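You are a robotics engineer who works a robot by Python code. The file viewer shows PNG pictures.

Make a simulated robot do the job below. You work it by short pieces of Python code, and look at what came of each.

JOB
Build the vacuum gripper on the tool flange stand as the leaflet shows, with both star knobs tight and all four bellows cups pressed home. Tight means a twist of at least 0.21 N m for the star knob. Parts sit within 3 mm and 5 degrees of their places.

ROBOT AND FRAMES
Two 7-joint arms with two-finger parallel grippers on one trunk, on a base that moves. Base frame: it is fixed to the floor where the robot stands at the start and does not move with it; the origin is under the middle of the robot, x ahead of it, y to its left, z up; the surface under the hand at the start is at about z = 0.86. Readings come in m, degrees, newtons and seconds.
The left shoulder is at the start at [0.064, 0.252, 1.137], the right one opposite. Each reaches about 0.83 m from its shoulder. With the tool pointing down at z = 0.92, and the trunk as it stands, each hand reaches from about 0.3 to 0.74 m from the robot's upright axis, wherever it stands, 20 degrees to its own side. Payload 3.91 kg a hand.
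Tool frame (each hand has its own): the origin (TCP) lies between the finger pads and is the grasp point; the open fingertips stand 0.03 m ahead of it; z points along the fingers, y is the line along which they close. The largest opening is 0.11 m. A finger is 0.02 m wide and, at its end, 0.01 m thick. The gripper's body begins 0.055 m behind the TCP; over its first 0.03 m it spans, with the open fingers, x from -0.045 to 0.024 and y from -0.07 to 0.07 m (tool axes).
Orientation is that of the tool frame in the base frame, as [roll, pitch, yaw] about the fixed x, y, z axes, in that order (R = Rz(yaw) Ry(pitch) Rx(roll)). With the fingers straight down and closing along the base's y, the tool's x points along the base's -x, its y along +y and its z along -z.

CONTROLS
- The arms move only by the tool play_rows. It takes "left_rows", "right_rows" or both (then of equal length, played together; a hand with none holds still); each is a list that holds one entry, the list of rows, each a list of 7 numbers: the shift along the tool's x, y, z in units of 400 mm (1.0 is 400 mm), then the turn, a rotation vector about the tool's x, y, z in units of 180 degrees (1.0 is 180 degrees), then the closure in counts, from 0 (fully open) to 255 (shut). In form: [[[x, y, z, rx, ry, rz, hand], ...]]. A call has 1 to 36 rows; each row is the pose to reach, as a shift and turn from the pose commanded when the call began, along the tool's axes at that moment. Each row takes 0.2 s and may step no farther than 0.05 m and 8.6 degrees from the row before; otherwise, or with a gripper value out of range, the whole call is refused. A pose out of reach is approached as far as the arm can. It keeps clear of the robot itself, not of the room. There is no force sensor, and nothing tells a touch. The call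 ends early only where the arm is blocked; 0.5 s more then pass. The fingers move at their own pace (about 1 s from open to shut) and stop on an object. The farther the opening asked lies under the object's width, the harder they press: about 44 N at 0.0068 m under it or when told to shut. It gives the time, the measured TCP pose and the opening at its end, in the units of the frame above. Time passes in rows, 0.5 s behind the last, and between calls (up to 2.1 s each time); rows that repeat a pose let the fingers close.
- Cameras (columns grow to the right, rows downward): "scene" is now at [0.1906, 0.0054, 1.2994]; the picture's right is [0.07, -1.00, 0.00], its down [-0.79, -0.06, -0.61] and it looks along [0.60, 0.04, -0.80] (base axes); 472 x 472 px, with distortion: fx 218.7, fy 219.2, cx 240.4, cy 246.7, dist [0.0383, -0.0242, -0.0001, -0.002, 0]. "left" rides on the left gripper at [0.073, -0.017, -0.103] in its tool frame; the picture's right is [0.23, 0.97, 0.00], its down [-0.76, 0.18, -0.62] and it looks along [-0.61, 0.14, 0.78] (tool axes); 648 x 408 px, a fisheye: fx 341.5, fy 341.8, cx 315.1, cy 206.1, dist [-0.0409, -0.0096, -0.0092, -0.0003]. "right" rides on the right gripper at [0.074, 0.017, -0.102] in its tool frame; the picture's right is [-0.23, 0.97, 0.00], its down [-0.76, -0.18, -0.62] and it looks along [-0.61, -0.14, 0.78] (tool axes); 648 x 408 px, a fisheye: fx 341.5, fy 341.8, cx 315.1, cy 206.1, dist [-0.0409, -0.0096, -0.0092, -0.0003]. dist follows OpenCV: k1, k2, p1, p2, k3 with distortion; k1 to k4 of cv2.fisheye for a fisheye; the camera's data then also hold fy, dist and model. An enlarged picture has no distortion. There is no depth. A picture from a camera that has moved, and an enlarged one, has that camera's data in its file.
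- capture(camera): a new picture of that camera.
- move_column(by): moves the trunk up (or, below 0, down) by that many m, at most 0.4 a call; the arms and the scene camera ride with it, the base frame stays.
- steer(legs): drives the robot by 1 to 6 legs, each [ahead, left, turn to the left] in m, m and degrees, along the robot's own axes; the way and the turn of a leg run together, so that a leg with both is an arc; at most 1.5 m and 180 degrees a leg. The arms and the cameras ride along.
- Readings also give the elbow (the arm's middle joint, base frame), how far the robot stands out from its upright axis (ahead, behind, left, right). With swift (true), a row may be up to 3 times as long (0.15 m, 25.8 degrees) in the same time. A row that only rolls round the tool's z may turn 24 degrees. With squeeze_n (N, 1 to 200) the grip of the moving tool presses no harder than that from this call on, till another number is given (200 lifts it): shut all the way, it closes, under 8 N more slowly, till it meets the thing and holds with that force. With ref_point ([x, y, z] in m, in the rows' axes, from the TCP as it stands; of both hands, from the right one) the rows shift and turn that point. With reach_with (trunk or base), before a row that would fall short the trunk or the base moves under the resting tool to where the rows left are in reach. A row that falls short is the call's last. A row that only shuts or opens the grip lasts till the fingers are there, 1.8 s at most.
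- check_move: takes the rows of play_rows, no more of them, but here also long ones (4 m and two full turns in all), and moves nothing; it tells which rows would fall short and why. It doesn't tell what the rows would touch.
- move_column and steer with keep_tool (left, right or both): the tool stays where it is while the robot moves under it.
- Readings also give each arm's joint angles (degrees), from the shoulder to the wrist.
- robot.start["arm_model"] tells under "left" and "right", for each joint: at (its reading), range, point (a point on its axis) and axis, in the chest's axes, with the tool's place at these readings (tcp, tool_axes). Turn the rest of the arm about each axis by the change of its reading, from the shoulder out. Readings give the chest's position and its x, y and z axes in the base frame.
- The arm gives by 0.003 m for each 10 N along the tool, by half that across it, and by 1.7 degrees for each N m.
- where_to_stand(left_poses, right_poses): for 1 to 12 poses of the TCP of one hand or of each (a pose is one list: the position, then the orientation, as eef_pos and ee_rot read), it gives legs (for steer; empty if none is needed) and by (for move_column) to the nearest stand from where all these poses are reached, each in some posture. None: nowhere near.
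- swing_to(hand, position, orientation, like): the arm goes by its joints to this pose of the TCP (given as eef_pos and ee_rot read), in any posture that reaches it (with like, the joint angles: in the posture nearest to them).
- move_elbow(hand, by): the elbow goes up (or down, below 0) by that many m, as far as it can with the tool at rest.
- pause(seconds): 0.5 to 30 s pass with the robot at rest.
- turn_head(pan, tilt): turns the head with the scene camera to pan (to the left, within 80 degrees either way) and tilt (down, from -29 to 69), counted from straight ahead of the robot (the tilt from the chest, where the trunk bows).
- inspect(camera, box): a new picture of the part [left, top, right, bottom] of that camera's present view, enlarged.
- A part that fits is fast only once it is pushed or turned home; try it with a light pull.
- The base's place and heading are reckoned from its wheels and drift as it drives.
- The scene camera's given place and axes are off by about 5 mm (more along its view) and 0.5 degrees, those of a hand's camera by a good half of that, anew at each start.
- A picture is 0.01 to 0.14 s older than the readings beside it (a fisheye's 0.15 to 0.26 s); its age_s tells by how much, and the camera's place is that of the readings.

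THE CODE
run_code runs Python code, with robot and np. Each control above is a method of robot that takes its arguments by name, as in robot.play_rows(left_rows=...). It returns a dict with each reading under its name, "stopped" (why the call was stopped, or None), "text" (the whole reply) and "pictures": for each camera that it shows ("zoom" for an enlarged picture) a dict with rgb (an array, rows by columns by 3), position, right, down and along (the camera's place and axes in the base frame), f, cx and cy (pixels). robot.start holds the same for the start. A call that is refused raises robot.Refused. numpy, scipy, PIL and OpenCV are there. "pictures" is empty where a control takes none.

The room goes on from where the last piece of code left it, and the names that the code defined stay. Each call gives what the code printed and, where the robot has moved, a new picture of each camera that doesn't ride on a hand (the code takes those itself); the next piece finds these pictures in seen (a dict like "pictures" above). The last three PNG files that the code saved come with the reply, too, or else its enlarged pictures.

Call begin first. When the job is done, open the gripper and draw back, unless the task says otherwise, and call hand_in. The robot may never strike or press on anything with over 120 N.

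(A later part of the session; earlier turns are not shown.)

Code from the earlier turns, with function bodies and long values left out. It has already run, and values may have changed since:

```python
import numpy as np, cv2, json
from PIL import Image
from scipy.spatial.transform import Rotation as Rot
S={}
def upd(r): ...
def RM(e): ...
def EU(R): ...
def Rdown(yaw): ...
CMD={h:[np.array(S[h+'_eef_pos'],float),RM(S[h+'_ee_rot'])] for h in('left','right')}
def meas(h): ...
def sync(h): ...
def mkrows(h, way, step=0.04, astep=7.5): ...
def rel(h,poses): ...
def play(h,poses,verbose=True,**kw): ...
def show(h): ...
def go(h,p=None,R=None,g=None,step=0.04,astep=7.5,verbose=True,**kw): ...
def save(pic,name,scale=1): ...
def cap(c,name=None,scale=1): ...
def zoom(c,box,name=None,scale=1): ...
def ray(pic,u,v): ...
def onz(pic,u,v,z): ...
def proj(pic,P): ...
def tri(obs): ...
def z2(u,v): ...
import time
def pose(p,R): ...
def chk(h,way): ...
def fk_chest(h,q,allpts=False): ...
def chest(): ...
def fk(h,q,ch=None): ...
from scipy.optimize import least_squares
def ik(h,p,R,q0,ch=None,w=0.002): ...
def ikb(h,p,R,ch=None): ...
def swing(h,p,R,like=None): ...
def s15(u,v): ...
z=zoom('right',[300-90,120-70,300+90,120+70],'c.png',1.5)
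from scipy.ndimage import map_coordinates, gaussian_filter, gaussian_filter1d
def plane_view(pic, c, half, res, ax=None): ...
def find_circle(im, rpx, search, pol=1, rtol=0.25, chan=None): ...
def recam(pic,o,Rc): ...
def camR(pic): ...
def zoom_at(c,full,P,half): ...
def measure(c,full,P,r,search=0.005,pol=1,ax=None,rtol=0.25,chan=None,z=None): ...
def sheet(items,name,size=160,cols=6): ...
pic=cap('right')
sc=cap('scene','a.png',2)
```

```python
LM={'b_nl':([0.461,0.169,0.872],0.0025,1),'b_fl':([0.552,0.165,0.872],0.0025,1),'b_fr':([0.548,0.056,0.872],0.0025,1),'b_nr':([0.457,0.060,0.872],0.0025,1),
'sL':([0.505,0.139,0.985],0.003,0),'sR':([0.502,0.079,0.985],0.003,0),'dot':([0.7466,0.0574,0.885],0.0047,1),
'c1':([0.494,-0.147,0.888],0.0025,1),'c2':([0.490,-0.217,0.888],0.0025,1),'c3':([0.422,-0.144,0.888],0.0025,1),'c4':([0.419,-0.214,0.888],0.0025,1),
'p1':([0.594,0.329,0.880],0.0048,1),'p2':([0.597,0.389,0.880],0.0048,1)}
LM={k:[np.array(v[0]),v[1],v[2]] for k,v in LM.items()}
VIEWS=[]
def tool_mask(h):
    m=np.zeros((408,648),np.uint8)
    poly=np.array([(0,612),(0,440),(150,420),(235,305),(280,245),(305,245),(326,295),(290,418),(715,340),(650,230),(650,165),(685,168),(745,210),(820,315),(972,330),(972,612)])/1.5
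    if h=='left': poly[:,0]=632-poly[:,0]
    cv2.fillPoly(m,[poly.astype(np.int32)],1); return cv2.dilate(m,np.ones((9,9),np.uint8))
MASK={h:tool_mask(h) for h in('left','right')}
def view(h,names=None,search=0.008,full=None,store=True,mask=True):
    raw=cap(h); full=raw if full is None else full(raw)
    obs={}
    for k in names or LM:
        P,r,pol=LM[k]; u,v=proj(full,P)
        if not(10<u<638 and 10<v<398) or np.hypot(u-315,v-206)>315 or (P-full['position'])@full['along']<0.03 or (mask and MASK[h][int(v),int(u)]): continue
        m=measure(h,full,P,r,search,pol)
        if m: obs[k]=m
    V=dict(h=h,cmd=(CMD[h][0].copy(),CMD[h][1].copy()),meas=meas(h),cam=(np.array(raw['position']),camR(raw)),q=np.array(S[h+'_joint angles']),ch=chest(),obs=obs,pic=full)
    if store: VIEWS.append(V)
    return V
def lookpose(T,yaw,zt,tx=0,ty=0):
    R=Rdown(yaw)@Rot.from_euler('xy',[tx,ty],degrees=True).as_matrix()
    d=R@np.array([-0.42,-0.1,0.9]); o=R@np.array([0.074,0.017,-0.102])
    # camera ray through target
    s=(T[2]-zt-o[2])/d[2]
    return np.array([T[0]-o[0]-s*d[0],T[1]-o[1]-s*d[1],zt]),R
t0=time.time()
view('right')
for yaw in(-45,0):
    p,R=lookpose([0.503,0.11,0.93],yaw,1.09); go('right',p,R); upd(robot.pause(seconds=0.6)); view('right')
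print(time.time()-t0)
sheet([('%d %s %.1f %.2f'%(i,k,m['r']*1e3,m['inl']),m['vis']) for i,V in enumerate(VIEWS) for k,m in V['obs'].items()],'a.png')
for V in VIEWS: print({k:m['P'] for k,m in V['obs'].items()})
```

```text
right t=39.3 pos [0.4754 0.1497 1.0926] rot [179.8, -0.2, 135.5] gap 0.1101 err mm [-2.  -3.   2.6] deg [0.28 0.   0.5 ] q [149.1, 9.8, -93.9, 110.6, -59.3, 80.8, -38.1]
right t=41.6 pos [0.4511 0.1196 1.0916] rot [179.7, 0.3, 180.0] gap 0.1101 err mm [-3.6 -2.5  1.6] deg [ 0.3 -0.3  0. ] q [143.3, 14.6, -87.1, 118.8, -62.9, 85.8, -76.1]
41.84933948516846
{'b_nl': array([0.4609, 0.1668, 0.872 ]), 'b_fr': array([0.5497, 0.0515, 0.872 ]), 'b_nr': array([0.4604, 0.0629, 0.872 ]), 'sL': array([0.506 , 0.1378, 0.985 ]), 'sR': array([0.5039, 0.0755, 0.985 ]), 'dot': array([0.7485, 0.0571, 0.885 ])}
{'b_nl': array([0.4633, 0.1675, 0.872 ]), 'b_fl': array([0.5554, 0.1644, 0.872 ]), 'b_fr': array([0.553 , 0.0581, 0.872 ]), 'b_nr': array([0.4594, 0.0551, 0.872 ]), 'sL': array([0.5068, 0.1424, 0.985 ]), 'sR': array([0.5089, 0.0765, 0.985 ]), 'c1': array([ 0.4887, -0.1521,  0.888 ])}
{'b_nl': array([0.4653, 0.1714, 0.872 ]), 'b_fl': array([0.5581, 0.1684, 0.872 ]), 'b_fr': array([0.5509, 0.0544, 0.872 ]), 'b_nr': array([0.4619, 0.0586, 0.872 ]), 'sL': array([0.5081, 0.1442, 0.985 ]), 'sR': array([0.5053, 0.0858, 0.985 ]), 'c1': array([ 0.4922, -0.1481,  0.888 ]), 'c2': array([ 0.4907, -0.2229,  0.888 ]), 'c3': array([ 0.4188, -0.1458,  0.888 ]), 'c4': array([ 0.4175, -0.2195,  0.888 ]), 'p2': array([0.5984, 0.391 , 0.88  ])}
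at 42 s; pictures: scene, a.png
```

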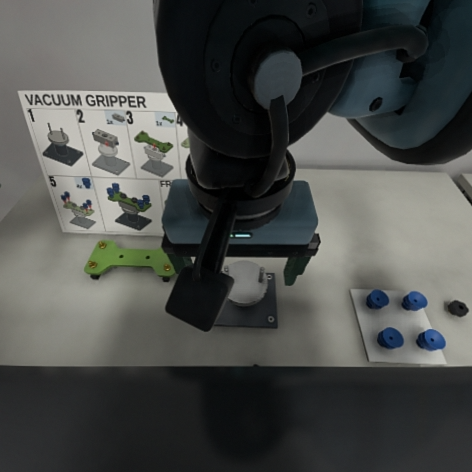

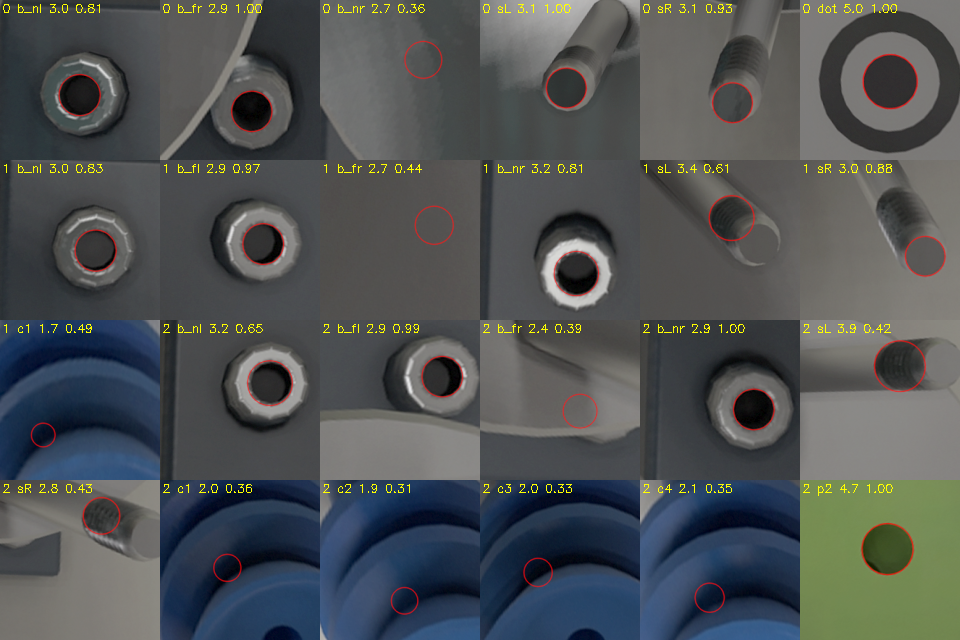

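```python
for k in('b_nl','b_fl','b_fr','b_nr'): LM[k][1]=0.0029; LM[k][0][2]=0.876; LM[k][0][0]+=0.001
LM['sL'][0]=np.array([0.506,0.140,0.991]); LM['sR'][0]=np.array([0.504,0.081,0.991])
for k in('c1','c2','c3','c4'): LM[k][0][2]=0.90; LM[k][0][1]+=0.003
LM['dot'][1]=0.005; LM['dot'][0]=np.array([0.742,0.06,0.893])
n0=len(VIEWS)
view('right')
plan=[([0.50,0.11,1.12],20,0,0),([0.49,0.06,1.10],-30,0,12),([0.53,0.00,1.08],-70,0,0),([0.50,0.12,1.10],-140,0,0),([0.54,0.11,1.08],-185,0,0),([0.52,0.04,1.09],-235,0,0)]
for p,yaw,tx,ty in plan:
    go('right',p,Rdown(yaw)@Rot.from_euler('xy',[tx,ty],degrees=True).as_matrix()); upd(robot.pause(seconds=0.6)); view('right')
sheet([('%d %s %.1f %.2f'%(i,k,m['r']*1e3,m['inl']),m['vis']) for i,V in enumerate(VIEWS) if i>=n0 for k,m in V['obs'].items()],'a.png',120,9)
```

```text
right t=43.2 pos [0.4973 0.1071 1.1214] rot [-179.9, 0.0, -159.7] gap 0.1101 err mm [-2.7 -2.9  1.4] deg [-0.09 -0.03  0.3 ] q [141.6, 17.3, -83.9, 110.6, -63.0, 93.9, -104.8]
right t=45.7 pos [0.4877 0.0573 1.1008] rot [180.0, -11.9, 149.8] gap 0.1101 err mm [-2.3 -2.7  0.8] deg [-0.05 -0.09 -0.2 ] q [142.5, 29.5, -90.5, 116.9, -53.9, 85.2, -62.7]
right t=47.9 pos [ 0.5265 -0.0015  1.0806] rot [179.8, -0.3, 110.1] gap 0.1101 err mm [-3.5 -1.5  0.6] deg [ 0.35 -0.09  0.1 ] q [150.2, 35.9, -102.1, 120.6, -62.7, 83.6, -29.8]
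right t=51.0 pos [0.4984 0.1182 1.1015] rot [-179.9, -0.2, 40.2] gap 0.1101 err mm [-1.6 -1.8  1.5] deg [ 0.21 -0.09  0.2 ] q [152.6, 14.9, -98.5, 110.9, -56.7, 79.8, 50.3]
right t=53.2 pos [0.5391 0.1081 1.0825] rot [-179.8, 0.1, -4.9] gap 0.1101 err mm [-0.9 -1.9  2.5] deg [0.21 0.08 0.1 ] q [152.9, 15.4, -105.1, 106.8, -57.2, 77.1, 87.8]
right t=55.5 pos [0.5156 0.0373 1.0928] rot [-179.7, 0.3, -54.9] gap 0.1101 err mm [-4.4 -2.7  2.8] deg [ 0.42 -0.07  0.1 ] q [154.2, 28.5, -103.9, 118.4, -58.6, 79.6, 138.0]
at 56 s; pictures: scene, a.png
```

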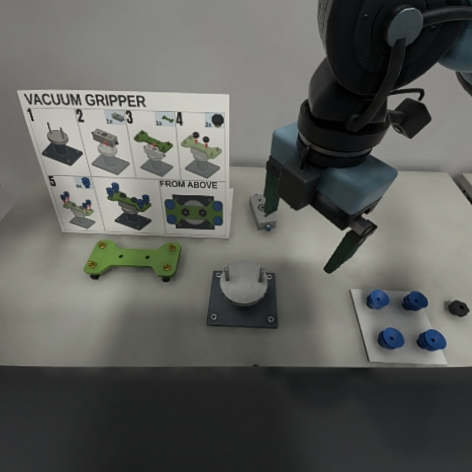

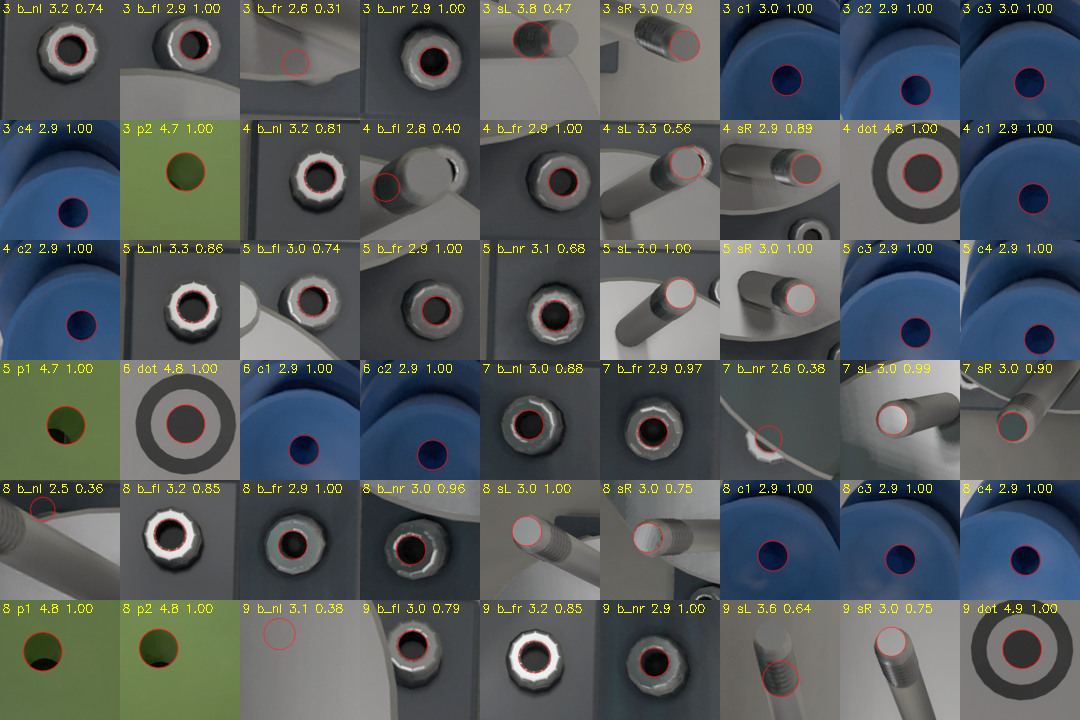

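```python
def nomHE(h):
    s=1 if h=='right' else -1
    Rs=[];ts=[]
    for V in VIEWS:
        if V['h']==h:
            p,R=V['meas']; ts.append(R.T@(V['cam'][0]-p)); Rs.append(R.T@V['cam'][1])
    return np.mean(ts,0),Rot.from_matrix(Rs).mean().as_matrix(),np.std(ts,0)
print(nomHE('right'))
def good(k,m): return m['inl']>0.72 and abs(m['r']/LM[k][1]-1)<0.14
def bundle(views,verbose=True,sp=0.001,sr=0.2):
    hs=sorted({V['h'] for V in views}); nom={h:nomHE(h) for h in hs}
    cnt={}
    for V in views:
        for k,m in V['obs'].items():
            if good(k,m): cnt[k]=cnt.get(k,0)+1
    ks=[k for k in LM if cnt.get(k,0)>=2]
    x0=np.r_[np.zeros(6*len(hs)),np.concatenate([LM[k][0] for k in ks]),np.zeros(6*len(views))]
    def unpack(x):
        he={h:(nom[h][0]+x[6*i:6*i+3],nom[h][1]@Rot.from_rotvec(x[6*i+3:6*i+6]).as_matrix()) for i,h in enumerate(hs)}
        o=6*len(hs); L={k:x[o+3*i:o+3*i+3] for i,k in enumerate(ks)}; o+=3*len(ks)
        D=x[o:].reshape(-1,6)
        T=[(V['meas'][0]+d[:3],Rot.from_rotvec(d[3:]).as_matrix()@V['meas'][1]) for V,d in zip(views,D)]
        return he,L,T,D
    def res(x,detail=False):
        he,L,T,D=unpack(x); out=[]; det=[]
        for i,(V,(p,R)) in enumerate(zip(views,T)):
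            t,Rc=he[V['h']]; o=p+R@t; C=R@Rc
            for k,m in V['obs'].items():
                if k in L and good(k,m):
                    e=np.cross(C.T@(L[k]-o),m['dc']); out.append(e/0.0001); det.append((i,k,round(np.linalg.norm(e)*1e3,2)))
        if detail: return det
        return np.r_[np.concatenate(out),(D[:,:3]/sp).ravel(),(D[:,3:]/np.radians(sr)).ravel(),np.concatenate([np.r_[x[6*i:6*i+3]/0.003,x[6*i+3:6*i+6]/np.radians(0.4)] for i in range(len(hs))])]
    s=least_squares(res,x0,loss='soft_l1',f_scale=2.5,x_scale=0.001)
    he,L,T,D=unpack(s.x); cov=np.linalg.pinv(s.jac.T@s.jac)
    if verbose:
        for i,h in enumerate(hs): print(h,'HE t',he[h][0],'d',s.x[6*i:6*i+3]*1e3,np.degrees(s.x[6*i+3:6*i+6]),'sd',np.sqrt(np.diag(cov))[6*i:6*i+3]*1e3,np.degrees(np.sqrt(np.diag(cov))[6*i+3:6*i+6]))
        for k in ks: print(k,L[k],cnt[k])
        det=res(s.x,True); print('rms',np.sqrt(np.mean([d[2]**2 for d in det])),[d for d in det if d[2]>0.25])
        for V,(p,R) in zip(views,T):
            f=lambda a:np.r_[np.round((p-a[0])*1e3,1),np.round(np.degrees(Rot.from_matrix(R@a[1].T).as_rotvec()),2)]
            print(V['h'][0],'vis-meas',f(V['meas']),' vis-cmd',f(V['cmd']),' vis-fk',f(fk(V['h'],V['q'],V['ch'])[:2])[:3])
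    return he,L,T
he,L,T=bundle(VIEWS)
```

```text
(array([ 0.0733,  0.0174, -0.1024]), array([[-0.2275, -0.7619, -0.6064],
       [ 0.9738, -0.178 , -0.1418],
       [ 0.0001, -0.6228,  0.7824]]), array([0.0008, 0.0014, 0.001 ]))
right HE t [ 0.075   0.0155 -0.1008] d [ 1.6849 -1.9157  1.5405] [0.1129 0.1911 0.216 ] sd [0.8663 0.6728 2.7657] [0.0994 0.1969 0.2433]
b_nl [0.4627 0.1689 0.8752] 6
b_fl [0.5538 0.1658 0.8752] 6
b_fr [0.5499 0.055  0.875 ] 6
b_nr [0.4589 0.0582 0.8751] 5
sL [0.5074 0.1416 0.9922] 4
sR [0.5054 0.0822 0.9921] 8
dot [0.745  0.0608 0.89  ] 4
p1 [0.5929 0.3269 0.8823] 2
p2 [0.595  0.386  0.8826] 3
rms 0.025316182392080583 []
r vis-meas [ 1.3   0.3  -0.8   0.03 -0.04 -0.07]  vis-cmd [-3.1  -2.3   1.4   0.02 -0.24  0.03]  vis-fk [ 1.5 -0.5  0.9]
r vis-meas [-0.6   0.4  -1.    0.05 -0.03  0.03]  vis-cmd [-2.9  -2.5   1.7   0.26  0.04  0.33]  vis-fk [ 0.9 -0.5  0.9]
r vis-meas [ 0.5   0.    0.2  -0.03 -0.07 -0.02]  vis-cmd [-3.1  -2.6   1.7   0.27 -0.37  0.08]  vis-fk [-0.1 -0.9 -0.1]
r vis-meas [ 0.7   0.    0.3  -0.03 -0.01 -0.03]  vis-cmd [-2.9  -2.6   1.8   0.27 -0.31  0.08]  vis-fk [ 0.1 -0.9 -0.1]
r vis-meas [-0.1  -1.3   0.6   0.03  0.04  0.03]  vis-cmd [-2.9  -4.1   2.   -0.12 -0.12  0.23]  vis-fk [-1.7 -0.5 -0.9]
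r vis-meas [-0.6   0.4   0.7   0.03  0.09  0.01]  vis-cmd [-3.   -2.3   1.4   0.02 -0.13 -0.01]  vis-fk [-0.9  0.4 -0. ]
r vis-meas [ 0.3   0.    0.2   0.01 -0.07 -0.01]  vis-cmd [-3.4  -1.1   1.    0.36 -0.16  0.49]  vis-fk [-1.1  1.1 -0.3]
r vis-meas [-0.7   0.8  -0.1   0.01  0.1   0.  ]  vis-cmd [-2.1  -0.9   1.2   0.14 -0.05  0.1 ]  vis-fk [-0.1 -0.6 -0.4]
r vis-meas [-1.1  -0.8   0.4  -0.05  0.07  0.02]  vis-cmd [-2.3  -2.6   2.5   0.15  0.05  0.32]  vis-fk [ 0.4 -1.2  0.1]
r vis-meas [ 0.2   0.1  -0.7  -0.02 -0.06  0.05]  vis-cmd [-3.8  -2.2   2.3   0.39 -0.13  0.25]  vis-fk [-0.1 -0.1 -0.3]
at 56 s; pictures: none, as the robot has not moved
```

```python
for k in('c1','c2','c3','c4'): LM[k][1]=0.0029
go('right',[0.55,-0.03,1.08],Rdown(-100))
def grip(h,g,n=1,verbose=True,**kw): return play(h,[(CMD[h][0],CMD[h][1],g)]*n,verbose,**kw)
f0=cap('right'); gap0=S['right_finger_gap']
fa=zoom('right',[160,150,240,230],'a.png',1.5); fb=zoom('right',[415,100,495,180],'b.png',1.5)
grip('right',200); upd(robot.pause(seconds=0.6)); gap1=S['right_finger_gap']; print(gap0,gap1)
f1=cap('right'); fc=zoom('right',[270,110,390,230],'c.png',1.5)
```

```text
right t=60.1 pos [ 0.5484 -0.0324  1.0811] rot [-179.9, -0.3, 80.4] gap 0.1101 err mm [-1.6 -2.4  1.1] deg [0.31 0.05 0.4 ] q [135.1, 41.2, -88.2, 118.5, -70.5, 95.3, -1.7]
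right t=61.3 pos [ 0.5485 -0.0324  1.0814] rot [-179.9, -0.3, 80.4] gap 0.024 err mm [-1.5 -2.4  1.4] deg [0.31 0.05 0.4 ] q [135.1, 41.2, -88.2, 118.5, -70.5, 95.3, -1.7]
0.1101 0.024
at 62 s; pictures: scene, a.png, b.png, c.png
```

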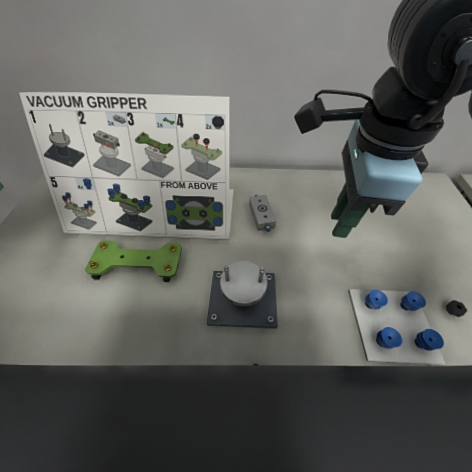

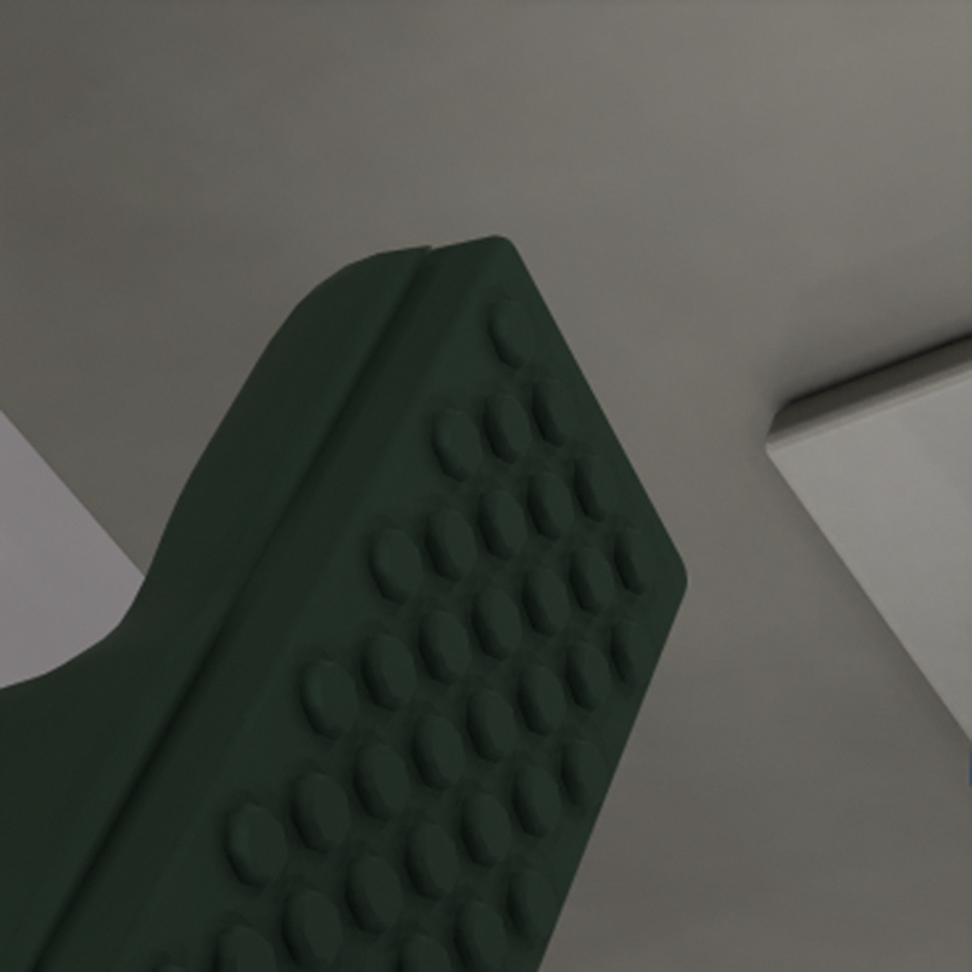

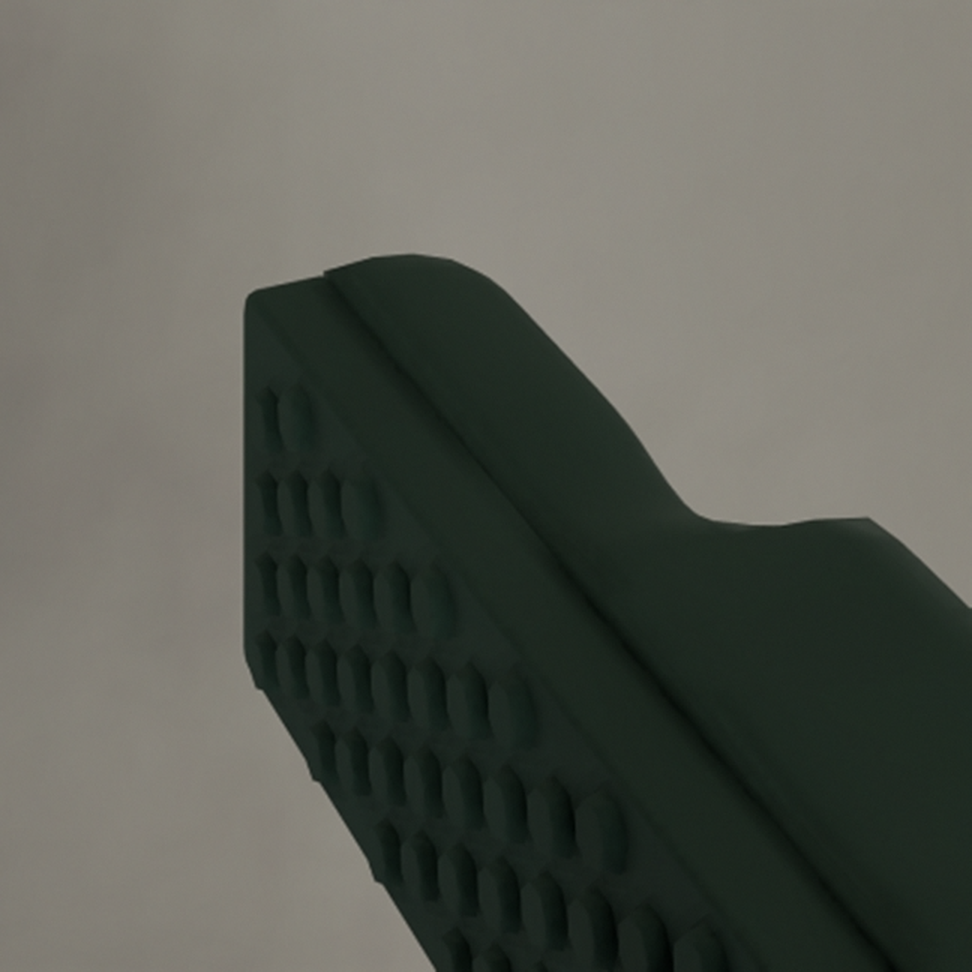

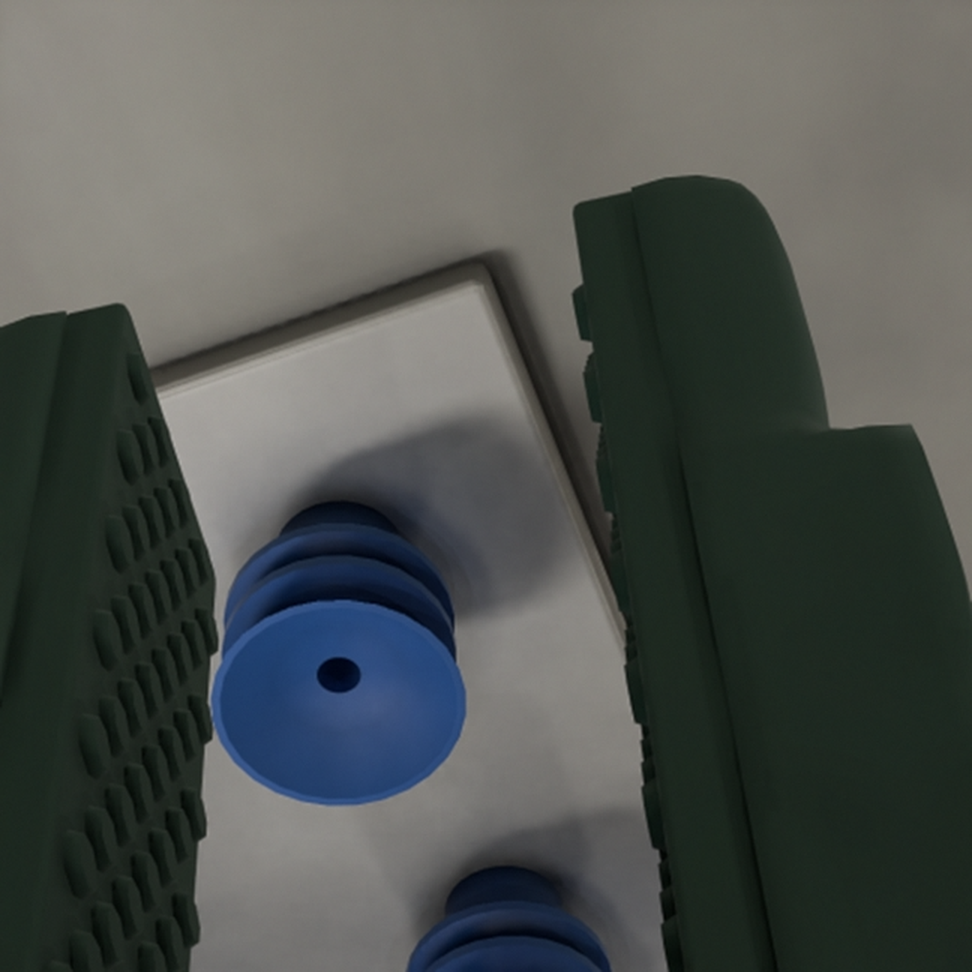

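```python
def dcam(pic,u,v):
    d=np.array([(u-pic['cx'])/pic['f'],(v-pic['cy'])/pic['f'],1.]); return d/np.linalg.norm(d)
HE={'right':he['right']}
def fingerfit(h,obs,hec):
    t,Rc=hec
    def res(x):
        out=[]
        for d,side,gap,near in obs:
            P=np.array([x[0]+(x[4] if near else -x[4]),x[1]+side*(gap/2+x[3]),x[2]])
            out.append(np.cross(Rc.T@(P-t),d)*1e3)
        return np.concatenate(out)
    s=least_squares(res,[0,0,0.03,0,0.01],x_scale=0.001); print('x0,y0,ztip,inset,halfw (mm)',s.x*1e3,'res',np.round(s.fun,2))
    return s.x
FOBS={'right':[(dcam(fa,*s15(511,233)),-1,0.11,1),(dcam(fa,*s15(691,577)),-1,0.11,0),(dcam(fb,*s15(245,292)),1,0.11,1),(dcam(fb,*s15(245,657)),1,0.11,0),(dcam(fc,*s15(126,301)),-1,0.024,1),(dcam(fc,*s15(571,204)),1,0.024,1)]}
fingerfit('right',FOBS['right'],HE['right'])
```

```text
x0,y0,ztip,inset,halfw (mm) [-1.22   -0.3516 32.9988  0.7569  9.6405] res [-0.14  0.12 -0.03 -0.21  0.07 -0.06  0.13 -0.01 -0.05  0.22  0.05 -0.08 -0.03 -0.08 -0.02  0.03 -0.09 -0.02]
at 62 s; pictures: none, as the robot has not moved
```

```python
NOM={'right':nomHE('right')[:2]}
EPOCH={'right':0,'left':0}
for V in VIEWS: V['ep']=0
def bundle(views,verbose=True,fixL=None,fixHE=False,extra=None):
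    hs=sorted({V['h'] for V in views}); eps=sorted({(V['h'],V.get('ep',0)) for V in views})
    cnt={}
    for V in views:
        for k,m in V['obs'].items():
            if k in LM and good(k,m): cnt[k]=cnt.get(k,0)+1
    ks=[k for k in LM if cnt.get(k,0)>=2 or (fixL and k in fixL and cnt.get(k,0)>=1)]
    nh=11*len(hs); ne=6*len(eps); C0_=np.array([0.5,0.1,1.05])
    x0=np.r_[np.tile([0,0,0,0,0,0,0,0,0.03,0.0007,0.0097],len(hs)),np.zeros(ne),np.concatenate([LM[k][0] for k in ks]),np.zeros(6*len(views))]
    def unpack(x):
        he={h:(HE[h] if fixHE else (NOM[h][0]+x[11*i:11*i+3],NOM[h][1]@Rot.from_rotvec(x[11*i+3:11*i+6]).as_matrix())) for i,h in enumerate(hs)}
        TE={e:(x[nh+6*i:nh+6*i+3],Rot.from_rotvec(x[nh+6*i+3:nh+6*i+6]).as_matrix()) for i,e in enumerate(eps)}
        o=nh+ne; L={k:x[o+3*i:o+3*i+3] for i,k in enumerate(ks)}; o+=3*len(ks)
        D=x[o:].reshape(-1,6); RR=Rot.from_rotvec(D[:,3:]).as_matrix()
        T=[(V['meas'][0]+d[:3],r@V['meas'][1]) for V,d,r in zip(views,D,RR)]
        return he,L,T,D,TE
    def cc(V,TE):
        t,R=TE[(V['h'],V.get('ep',0))]; return C0_+R@(V['cmd'][0]-C0_)+t,R@V['cmd'][1]
    def rv(A): return np.array([A[2,1]-A[1,2],A[0,2]-A[2,0],A[1,0]-A[0,1]])/2
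    def res(x,detail=False):
        he,L,T,D,TE=unpack(x); out=[]; det=[]
        for i,(V,(p,R)) in enumerate(zip(views,T)):
            t,Rc=he[V['h']]; o=p+R@t; C=R@Rc
            kk=[k for k,m in V['obs'].items() if k in L and good(k,m)]
            if kk:
                e=np.cross((np.array([L[k] for k in kk])-o)@C,np.array([V['obs'][k]['dc'] for k in kk])); out.append(e.ravel()/0.00007)
                det+=[(i,k,round(float(np.linalg.norm(a))*1e3,2)) for k,a in zip(kk,e)]
            pc,Rcm=cc(V,TE); out.append((p-pc)/0.0006); out.append(rv(R@Rcm.T)/np.radians(0.15))
        if detail: return det
        for i,h in enumerate(hs):
            t,Rc=he[h]; f=x[11*i+6:11*i+11]
            for d,side,gap,near in FOBS.get(h,[]):
                P=np.array([f[0]+(f[4] if near else -f[4]),f[1]+side*(gap/2+f[3]),f[2]]); out.append(np.cross(Rc.T@(P-t),d)/0.0002)
            out.append((f-[0,0,0.03,0.0007,0.0097])/[0.0003,0.0001,0.002,0.0005,0.0005])
            out.append(np.r_[x[11*i:11*i+3]/0.0025,x[11*i+3:11*i+6]/np.radians(0.3)])
        for k in (fixL or []):
            if k in L: out.append((L[k]-LM[k][0])/0.00003)
        if extra: out.append(extra(L))
        out.append(x[nh:nh+ne]/0.02)
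        return np.r_[np.concatenate(out),(D[:,:3]/0.0007).ravel(),(D[:,3:]/np.radians(0.12)).ravel()]
    s=least_squares(res,x0,loss='soft_l1',f_scale=2.5,x_scale=0.001)
    he,L,T,D,TE=unpack(s.x); sd=np.sqrt(np.diag(np.linalg.pinv(s.jac.T@s.jac)))
    if verbose:
        for i,h in enumerate(hs): print(h,'HE t',he[h][0],'d',s.x[11*i:11*i+3]*1e3,np.degrees(s.x[11*i+3:11*i+6]),'sd',sd[11*i:11*i+3]*1e3,np.degrees(sd[11*i+3:11*i+6]),'finger',s.x[11*i+6:11*i+11]*1e3)
        for k in ks: print(k,L[k],cnt[k])
        det=res(s.x,True); print('rms',np.sqrt(np.mean([d[2]**2 for d in det])),[d for d in det if d[2]>0.2])
        for e,(t,R) in TE.items(): print('cmd offset',e,t*1e3,np.degrees(rv(R)))
        for V,(p,R) in zip(views,T):
            f=lambda a:np.r_[np.round((p-a[0])*1e3,1),np.round(np.degrees(rv(R@a[1].T)),2)]
            print(V['h'][0],'vis-meas',f(V['meas']),' vis-cmd',f(cc(V,TE)))
    return he,L,T,TE
he,L,T,TE=bundle(VIEWS)
print(np.linalg.norm(L['sL']-L['sR']),np.linalg.norm(L['p1']-L['p2']),np.linalg.norm(L['b_nl']-L['b_nr']),np.linalg.norm(L['b_nl']-L['b_fl']))
```

```text
right HE t [ 0.076   0.0159 -0.1024] d [ 2.6583 -1.5123 -0.0489] [0.0984 0.1217 0.3049] sd [0.3107 0.2096 1.3952] [0.0462 0.0676 0.0747] finger [-0.0578 -0.0411 31.0605  0.6599  9.6201]
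b_nl [0.4625 0.1696 0.8742] 6
b_fl [0.5543 0.1663 0.8742] 6
b_fr [0.5503 0.0546 0.874 ] 6
b_nr [0.4585 0.058  0.8742] 5
sL [0.5075 0.142  0.9922] 4
sR [0.5053 0.0822 0.9921] 8
dot [0.7469 0.0601 0.8892] 4
c1 [ 0.4929 -0.1511  0.8959] 4
c2 [ 0.4903 -0.223   0.8958] 3
c3 [ 0.4211 -0.1485  0.8958] 3
c4 [ 0.4185 -0.2203  0.8958] 3
p1 [0.5941 0.3287 0.8813] 2
p2 [0.5963 0.3883 0.8816] 3
rms 0.027657047577457624 []
cmd offset ('right', 0) [-2.8482 -2.1919  1.7223] [ 0.1812 -0.1393  0.1677]
r vis-meas [ 1.3   0.1  -1.    0.05 -0.05 -0.06]  vis-cmd [-0.1  -0.3  -0.6  -0.15 -0.11 -0.12]
r vis-meas [-0.7   0.6  -1.    0.04 -0.05  0.04]  vis-cmd [ 0.2   0.1  -0.1   0.07  0.16  0.18]
r vis-meas [ 0.7   0.2   0.3  -0.03 -0.01 -0.  ]  vis-cmd [ 0.1   0.    0.1   0.09 -0.17 -0.07]
r vis-meas [ 0.7   0.3   0.4  -0.06 -0.01 -0.01]  vis-cmd [ 0.1   0.2   0.2   0.06 -0.17 -0.07]
r vis-meas [ 0.2  -1.2   0.8   0.02  0.04  0.04]  vis-cmd [ 0.5  -1.5   0.5  -0.31  0.02  0.08]
r vis-meas [-0.6  -0.1   0.7   0.05  0.08  0.03]  vis-cmd [-0.2  -0.4  -0.1  -0.14  0.   -0.16]
r vis-meas [ 0.4  -0.5   0.2   0.03 -0.02 -0.17]  vis-cmd [-0.6   0.6  -0.5   0.2   0.03  0.16]
r vis-meas [-1.1   0.9  -0.1   0.03  0.07  0.02]  vis-cmd [ 0.5   1.5  -0.6  -0.02  0.05 -0.05]
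r vis-meas [-1.3  -0.6   0.2  -0.06  0.01  0.03]  vis-cmd [ 0.5  -0.2   0.5  -0.04  0.13  0.16]
r vis-meas [ 0.1   0.1  -0.7  -0.06 -0.07  0.06]  vis-cmd [-1.1   0.1   0.7   0.18 -0.01  0.09]
0.05985606917343088 0.059658347934020785 0.11167633364744749 0.0918981952967066
at 62 s; pictures: none, as the robot has not moved
```

```python
ex=lambda L:np.array([(np.linalg.norm(L['sL']-L['sR'])-0.06)/0.00005])
he,L,T,TE=bundle(VIEWS,verbose=False,extra=ex)
HE['right']=he['right']
for k in L: LM[k][0]=L[k].copy(); print(k,L[k])
print(np.linalg.norm(L['p1']-L['p2']),np.linalg.norm(L['b_nl']-L['b_nr']),np.linalg.norm(L['b_nl']-L['b_fl']),HE['right'][0])
def applyTE(h,TE):
    t,R=TE[(h,EPOCH[h])]; C0_=np.array([0.5,0.1,1.05]); CMD[h]=[C0_+R@(CMD[h][0]-C0_)+t,R@CMD[h][1]]; EPOCH[h]+=1
applyTE('right',TE)
def toolpic(h,pic): return recam(pic,*HE[h])   # camera in tool frame
def worldpic(h,pic,pose=None):
    p,R=pose or CMD[h]; return recam(pic,p+R@HE[h][0],R@HE[h][1])
tp=toolpic('right',f0)
for uv in [(165,437),(805,335),(152,458),(850,355),(140,515),(853,425),(137,530),(860,447),(905,570)]:
    o,d=ray(tp,*s15(*uv)); print(uv,o+d*(0.024-o[0])/d[0])
grip('right',70)
go('right',[0.62,0.0,1.06],Rdown(0))
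go('right',[0.70,0.045,1.0],Rdown(12)); upd(robot.pause(seconds=0.6))
pic=worldpic('right',cap('right','a.png',1.5))
zb=zoom_at('right',pic,LM['dot'][0],0.07); save(zb,'b.png',1.5)
```

```text
b_nl [0.4624 0.1698 0.8737]
b_fl [0.5544 0.1664 0.8737]
b_fr [0.5504 0.0545 0.8736]
b_nr [0.4584 0.0579 0.8737]
sL [0.5075 0.1421 0.992 ]
sR [0.5054 0.0821 0.9919]
dot [0.7474 0.0601 0.8888]
c1 [ 0.4929 -0.1515  0.8955]
c2 [ 0.4902 -0.2236  0.8954]
c3 [ 0.4209 -0.149   0.8954]
c4 [ 0.4183 -0.221   0.8953]
p1 [0.5943 0.3291 0.8808]
p2 [0.5965 0.3889 0.8811]
0.05977508165451241 0.11189653277400208 0.09208370387373342 [ 0.0762  0.0159 -0.1026]
(165, 437) [ 0.024  -0.0543 -0.0556]
(805, 335) [ 0.024   0.0541 -0.056 ]
(152, 458) [ 0.024  -0.0556 -0.0606]
(850, 355) [ 0.024   0.0596 -0.0621]
(140, 515) [ 0.024  -0.0529 -0.073 ]
(853, 425) [ 0.024   0.0536 -0.0735]
(137, 530) [ 0.024  -0.0524 -0.0761]
(860, 447) [ 0.024   0.053  -0.0771]
(905, 570) [ 0.024   0.053  -0.0963]
right t=62.9 pos [ 0.5485 -0.0323  1.0814] rot [-179.9, -0.3, 80.4] gap 0.08 err mm [ 1.  -0.2 -0. ] deg [0.13 0.19 0.23] q [135.1, 41.2, -88.2, 118.5, -70.5, 95.3, -1.6]
right t=66.1 pos [ 0.6194 -0.0007  1.0599] rot [-179.9, -0.2, -179.9] gap 0.08 err mm [-0.6 -0.7 -0.1] deg [-0.1  0.2  0.1] q [126.0, 31.5, -83.4, 102.5, -79.3, 99.5, -107.6]
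right t=67.1 pos [0.6996 0.0427 0.9972] rot [-180.0, 0.0, -168.0] gap 0.08 err mm [-0.4 -2.3 -2.8] deg [-0. -0. -0.] q [119.9, 19.4, -86.8, 81.0, -87.5, 94.9, -130.1]
at 68 s; pictures: scene, a.png, b.png
```

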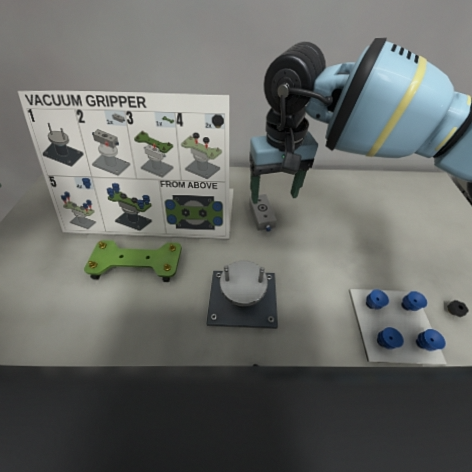

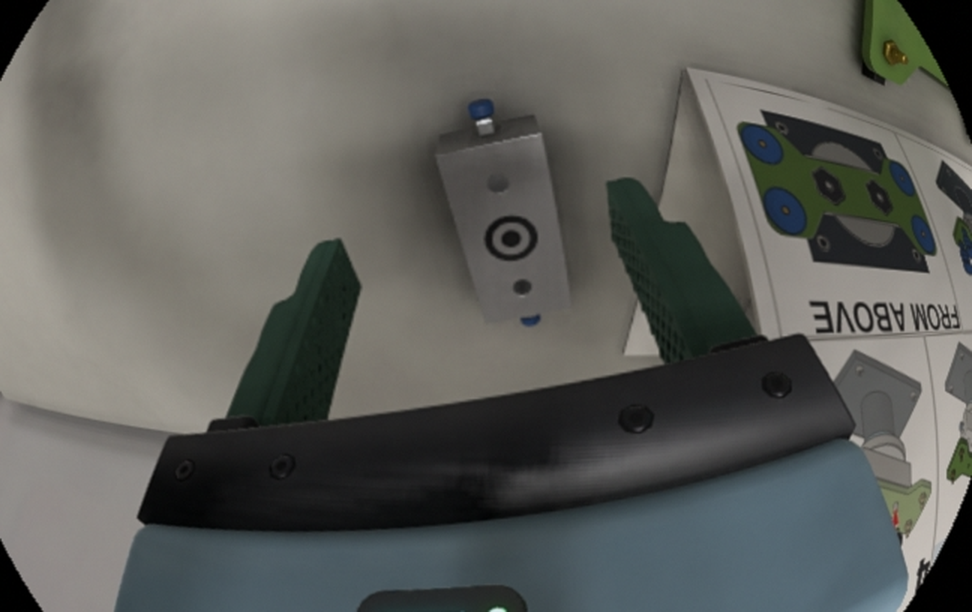

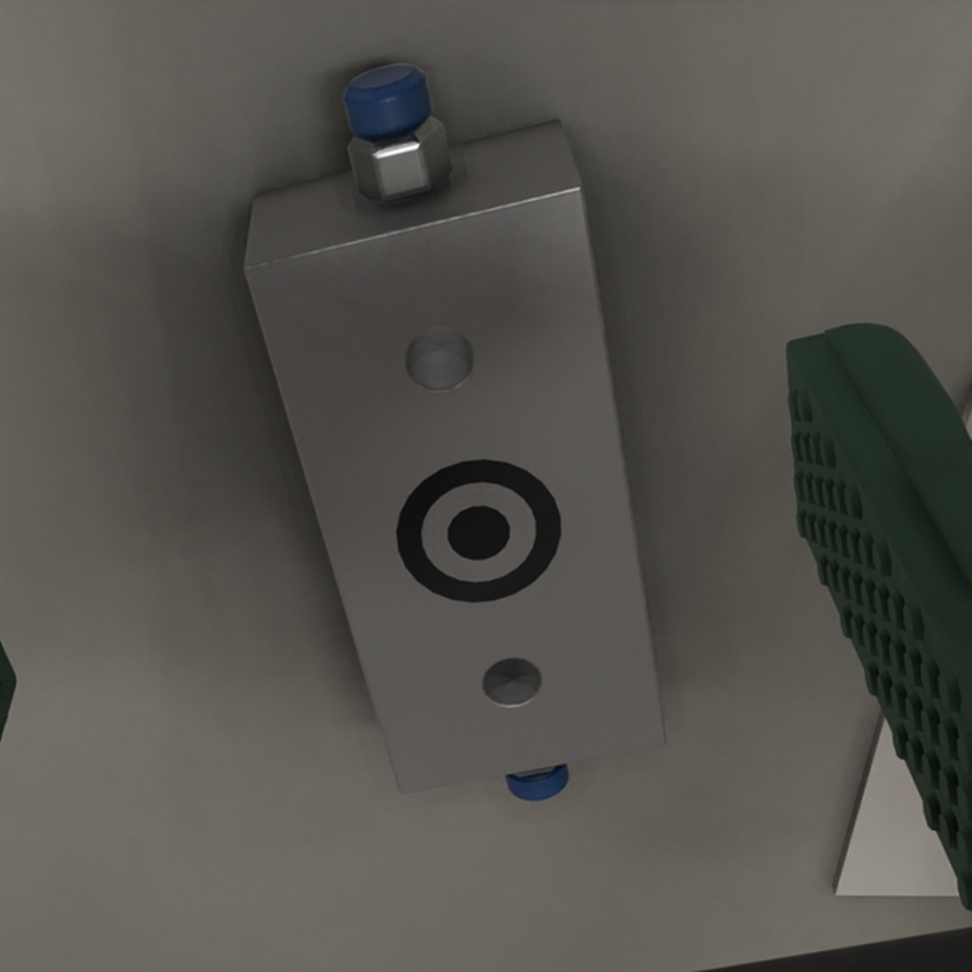

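```python
zt=0.8888
cs=[onz(zb,*s15(*p),zt) for p in [(245,267),(581,187),(665,742),(400,793)]]; print(np.array(cs))
print('w',np.linalg.norm(cs[0]-cs[1]),np.linalg.norm(cs[2]-cs[3]),'l',np.linalg.norm(cs[1]-cs[2]),np.linalg.norm(cs[0]-cs[3]),np.mean(cs,0))
ms=[measure('right',pic,onz(zb,*s15(*p),zt),r,0.002,pol) for p,r,pol in [((439,357),0.0048,0),((478,532),0.0048,1),((512,681),0.0048,0),((478,532),0.0125,1)]]
for m in ms: print(m['P'],m['r'],m['inl'])
d=ms[2]['P']-ms[0]['P']; print(np.linalg.norm(d),np.degrees(np.arctan2(d[1],d[0])))
sheet([('',m['vis']) for m in ms],'a.png',240,4)
print('bottom',[onz(zb,*s15(*p),0.859) for p in [(254,196),(559,119)]])
print('leaflet',onz(pic,*s15(686,68),0.86),onz(pic,*s15(624,354),0.862))
z=zoom_at('right',pic,ms[2]['P'],0.012); save(z,'b.png')
```

```text
[[0.705  0.0278 0.8888]
 [0.695  0.0744 0.8888]
 [0.7921 0.0955 0.8888]
 [0.8025 0.049  0.8888]]
w 0.047704054517742366 0.047667188787823965 l 0.09937690165574069 0.09977186266808563 [0.7486 0.0617 0.8888]
[0.7195 0.0553 0.8888] 0.00505505573467964 0.8611111111111112
[0.749  0.0617 0.8888] 0.0049483748433880505 1.0
[0.7782 0.0681 0.8888] 0.004991053093851082 1.0
[0.749  0.0617 0.8888] 0.012992791386346408 1.0
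0.06011985790008453 12.304651583117725
bottom [array([0.7052, 0.0276, 0.859 ]), array([0.6948, 0.0745, 0.859 ])]
leaflet [0.6642 0.1511 0.86  ] [0.8539 0.142  0.862 ]
at 68 s; pictures: a.png, b.png
```

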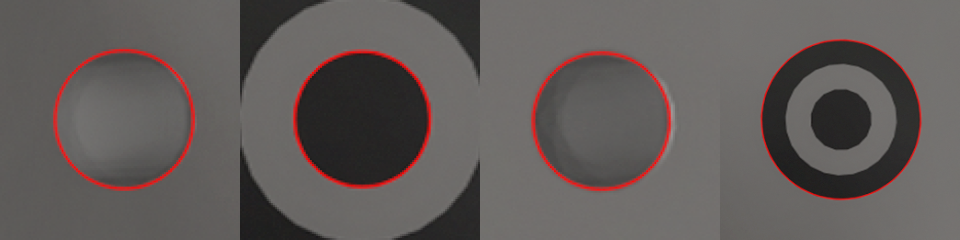

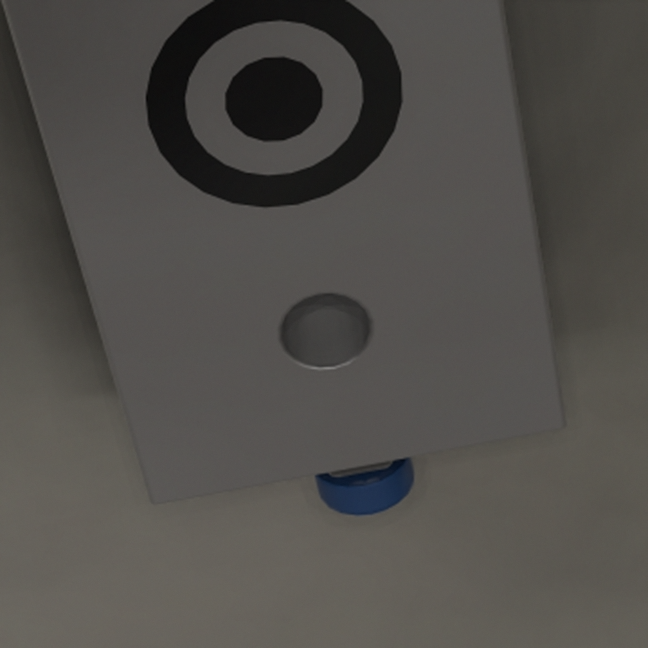

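```python
Rb=Rdown(12.3)
go('right',[0.749,0.0617,0.96],Rb,g=85,step=0.02)
go('right',[0.749,0.0617,0.93],Rb,step=0.015); upd(robot.pause(seconds=0.6))
def block_in(h,guess_c,guess_ax,pose=None,search=0.004,name=None):
    pic=worldpic(h,cap(h),pose); out=[]
    for s,r,pol in[(-0.03,0.005,0),(0,0.005,1),(0.03,0.005,0)]:
        out.append(measure(h,pic,np.array(guess_c)+s*np.array(guess_ax),r,search,pol))
    if name: sheet([('%.2f %.2f'%(m['r']*1e3,m['inl']),m['vis']) for m in out if m],name,240,3)
    return pic,out
pic,ms=block_in('right',[0.749,0.0617,0.8888],-Rb[:,0],name='b.png'); save(pic,'a.png',1.5)
for m in ms: print(m['P'],m['r'],m['inl'])
d=ms[2]['P']-ms[0]['P']; print(np.linalg.norm(d),np.degrees(np.arctan2(d[1],d[0])))
```

```text
right t=68.9 pos [0.7467 0.0611 0.9582] rot [-180.0, -0.1, -167.5] gap 0.0731 err mm [-2.3 -0.6 -1.8] deg [-0.02  0.1   0.2 ] q [116.7, 11.0, -88.6, 63.6, -90.4, 91.5, -139.8]
right t=69.7 pos [0.748  0.0614 0.9293] rot [-179.9, 0.0, -167.5] gap 0.0731 err mm [-1.  -0.3 -0.7] deg [-0.1  -0.02  0.2 ] q [114.2, 10.9, -89.7, 63.2, -92.0, 88.9, -140.0]
[0.717  0.0553 0.8888] 0.004925645752565483 0.4444444444444444
[0.7512 0.0583 0.8888] 0.004917512780264043 0.375
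[0.7798 0.0654 0.8888] 0.004202266936737127 0.5138888888888888
0.06355368187538213 9.207310545201992
at 70 s; pictures: scene, b.png, a.png
```

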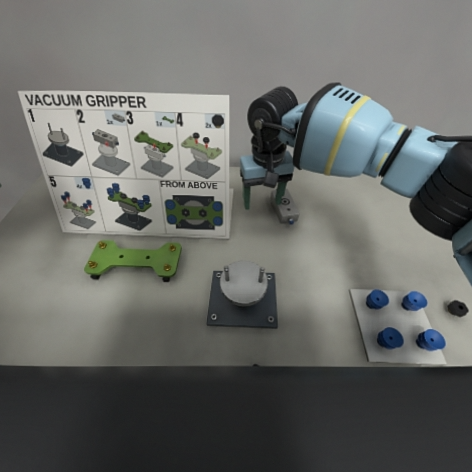

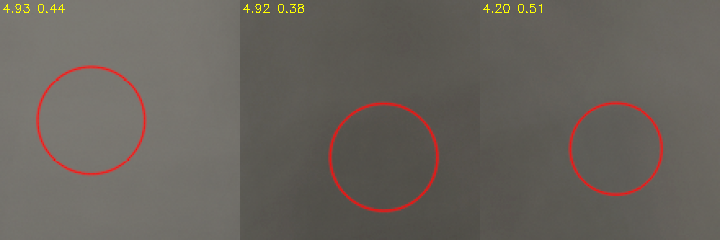

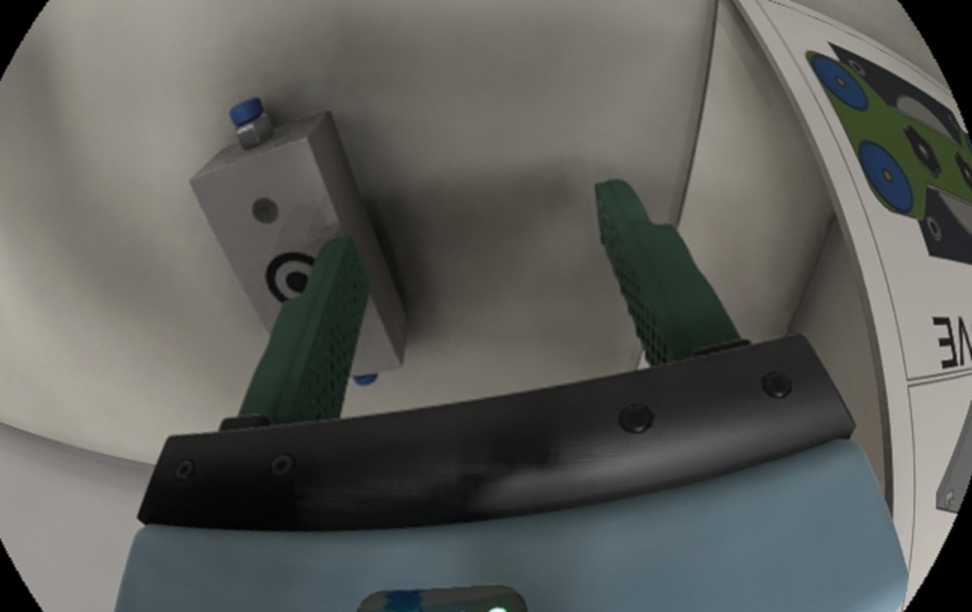

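```python
print([onz(pic,*s15(*p),0.8888) for p in [(265,210),(295,280),(191,181),(309,139)]])
go('right',[0.749,0.0617,0.97],Rb,step=0.015)
go('right',[0.715,0.0,0.99],Rb,step=0.02); upd(robot.pause(seconds=1.0))
pic=worldpic('right',cap('right','a.png',1.5))
```

```text
[array([ 0.7416, -0.0086,  0.8888]), array([ 0.7704, -0.0038,  0.8888]), array([ 0.7277, -0.0348,  0.8888]), array([0.7184, 0.0113, 0.8888])]
right t=71.3 pos [0.7491 0.0595 0.9701] rot [-179.9, 0.0, -167.5] gap 0.0731 err mm [ 0.1 -2.2  0.1] deg [-0.1  -0.02  0.2 ] q [117.5, 11.0, -88.1, 63.4, -90.1, 92.4, -139.9]
right t=72.5 pos [ 0.7153 -0.0007  0.9912] rot [180.0, 0.1, -167.5] gap 0.0731 err mm [ 0.3 -0.7  1.2] deg [ 0.02 -0.1   0.2 ] q [118.5, 24.3, -87.6, 80.7, -88.4, 93.7, -135.9]
at 73 s; pictures: scene, a.png
```

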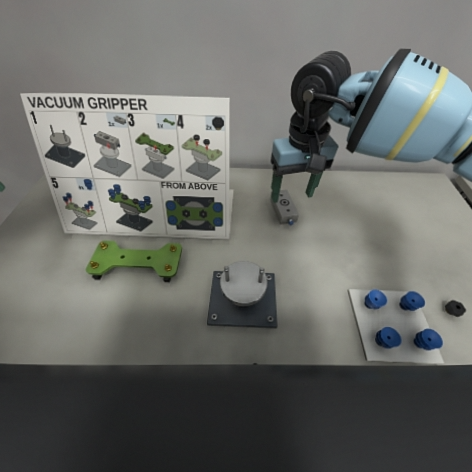

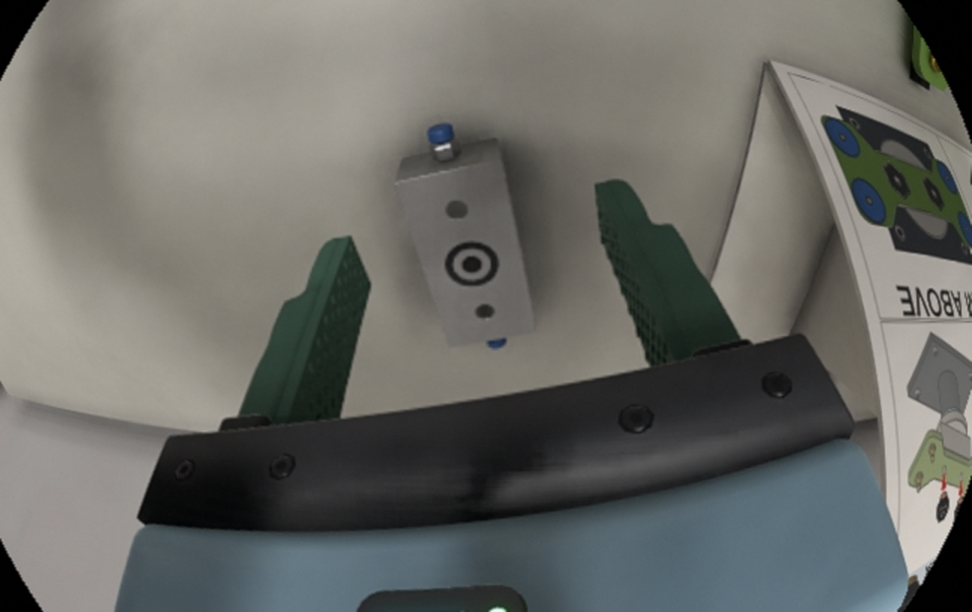

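```python
c=onz(pic,*s15(471,263),0.8888)
pic,ms=block_in('right',c,-Rb[:,0],name='b.png')
for m in ms: print(m['P'],m['r'],m['inl'])
d=ms[2]['P']-ms[0]['P']; yb=np.degrees(np.arctan2(d[1],d[0])); print(np.linalg.norm(d),yb)
cb=ms[1]['P'].copy(); Rb=Rdown(yb)
go('right',[cb[0],cb[1],0.96],Rb,step=0.015)
go('right',[cb[0],cb[1],0.935],Rb,step=0.01); upd(robot.pause(seconds=0.8))
pic,ms=block_in('right',cb,-Rb[:,0],name='b.png'); save(pic,'a.png',1.5)
for m in ms: print(m['P'],m['r'],m['inl'])
d=ms[2]['P']-ms[0]['P']; print(np.linalg.norm(d),np.degrees(np.arctan2(d[1],d[0])))
```

```text
[ 0.7426 -0.0084  0.8888] 0.004927526755651715 0.9166666666666666
[ 0.772  -0.0023  0.8888] 0.004901486221766504 1.0
[0.801  0.0038 0.8888] 0.004924517429912149 1.0
0.059709437584978056 11.830957265283933
right t=74.8 pos [ 0.7713 -0.0016  0.9582] rot [179.9, -0.3, -167.9] gap 0.0731 err mm [-0.7  0.7 -1.8] deg [0.04 0.31 0.27] q [115.8, 16.6, -88.8, 60.9, -90.5, 91.1, -147.5]
right t=75.8 pos [ 0.7712 -0.0028  0.9318] rot [180.0, -0.2, -168.0] gap 0.0731 err mm [-0.8 -0.5 -3.2] deg [-0.04  0.2   0.17] q [113.7, 16.5, -89.6, 60.8, -91.8, 88.9, -147.5]
[ 0.7429 -0.0089  0.8888] 0.005175843134424728 0.8888888888888888
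[ 0.7727 -0.0027  0.8888] 0.004961341702902593 1.0
[0.8022 0.0035 0.8888] 0.005015671203235589 0.7916666666666666
0.06060055235697505 11.747622985405165
at 77 s; pictures: scene, b.png, a.png
```

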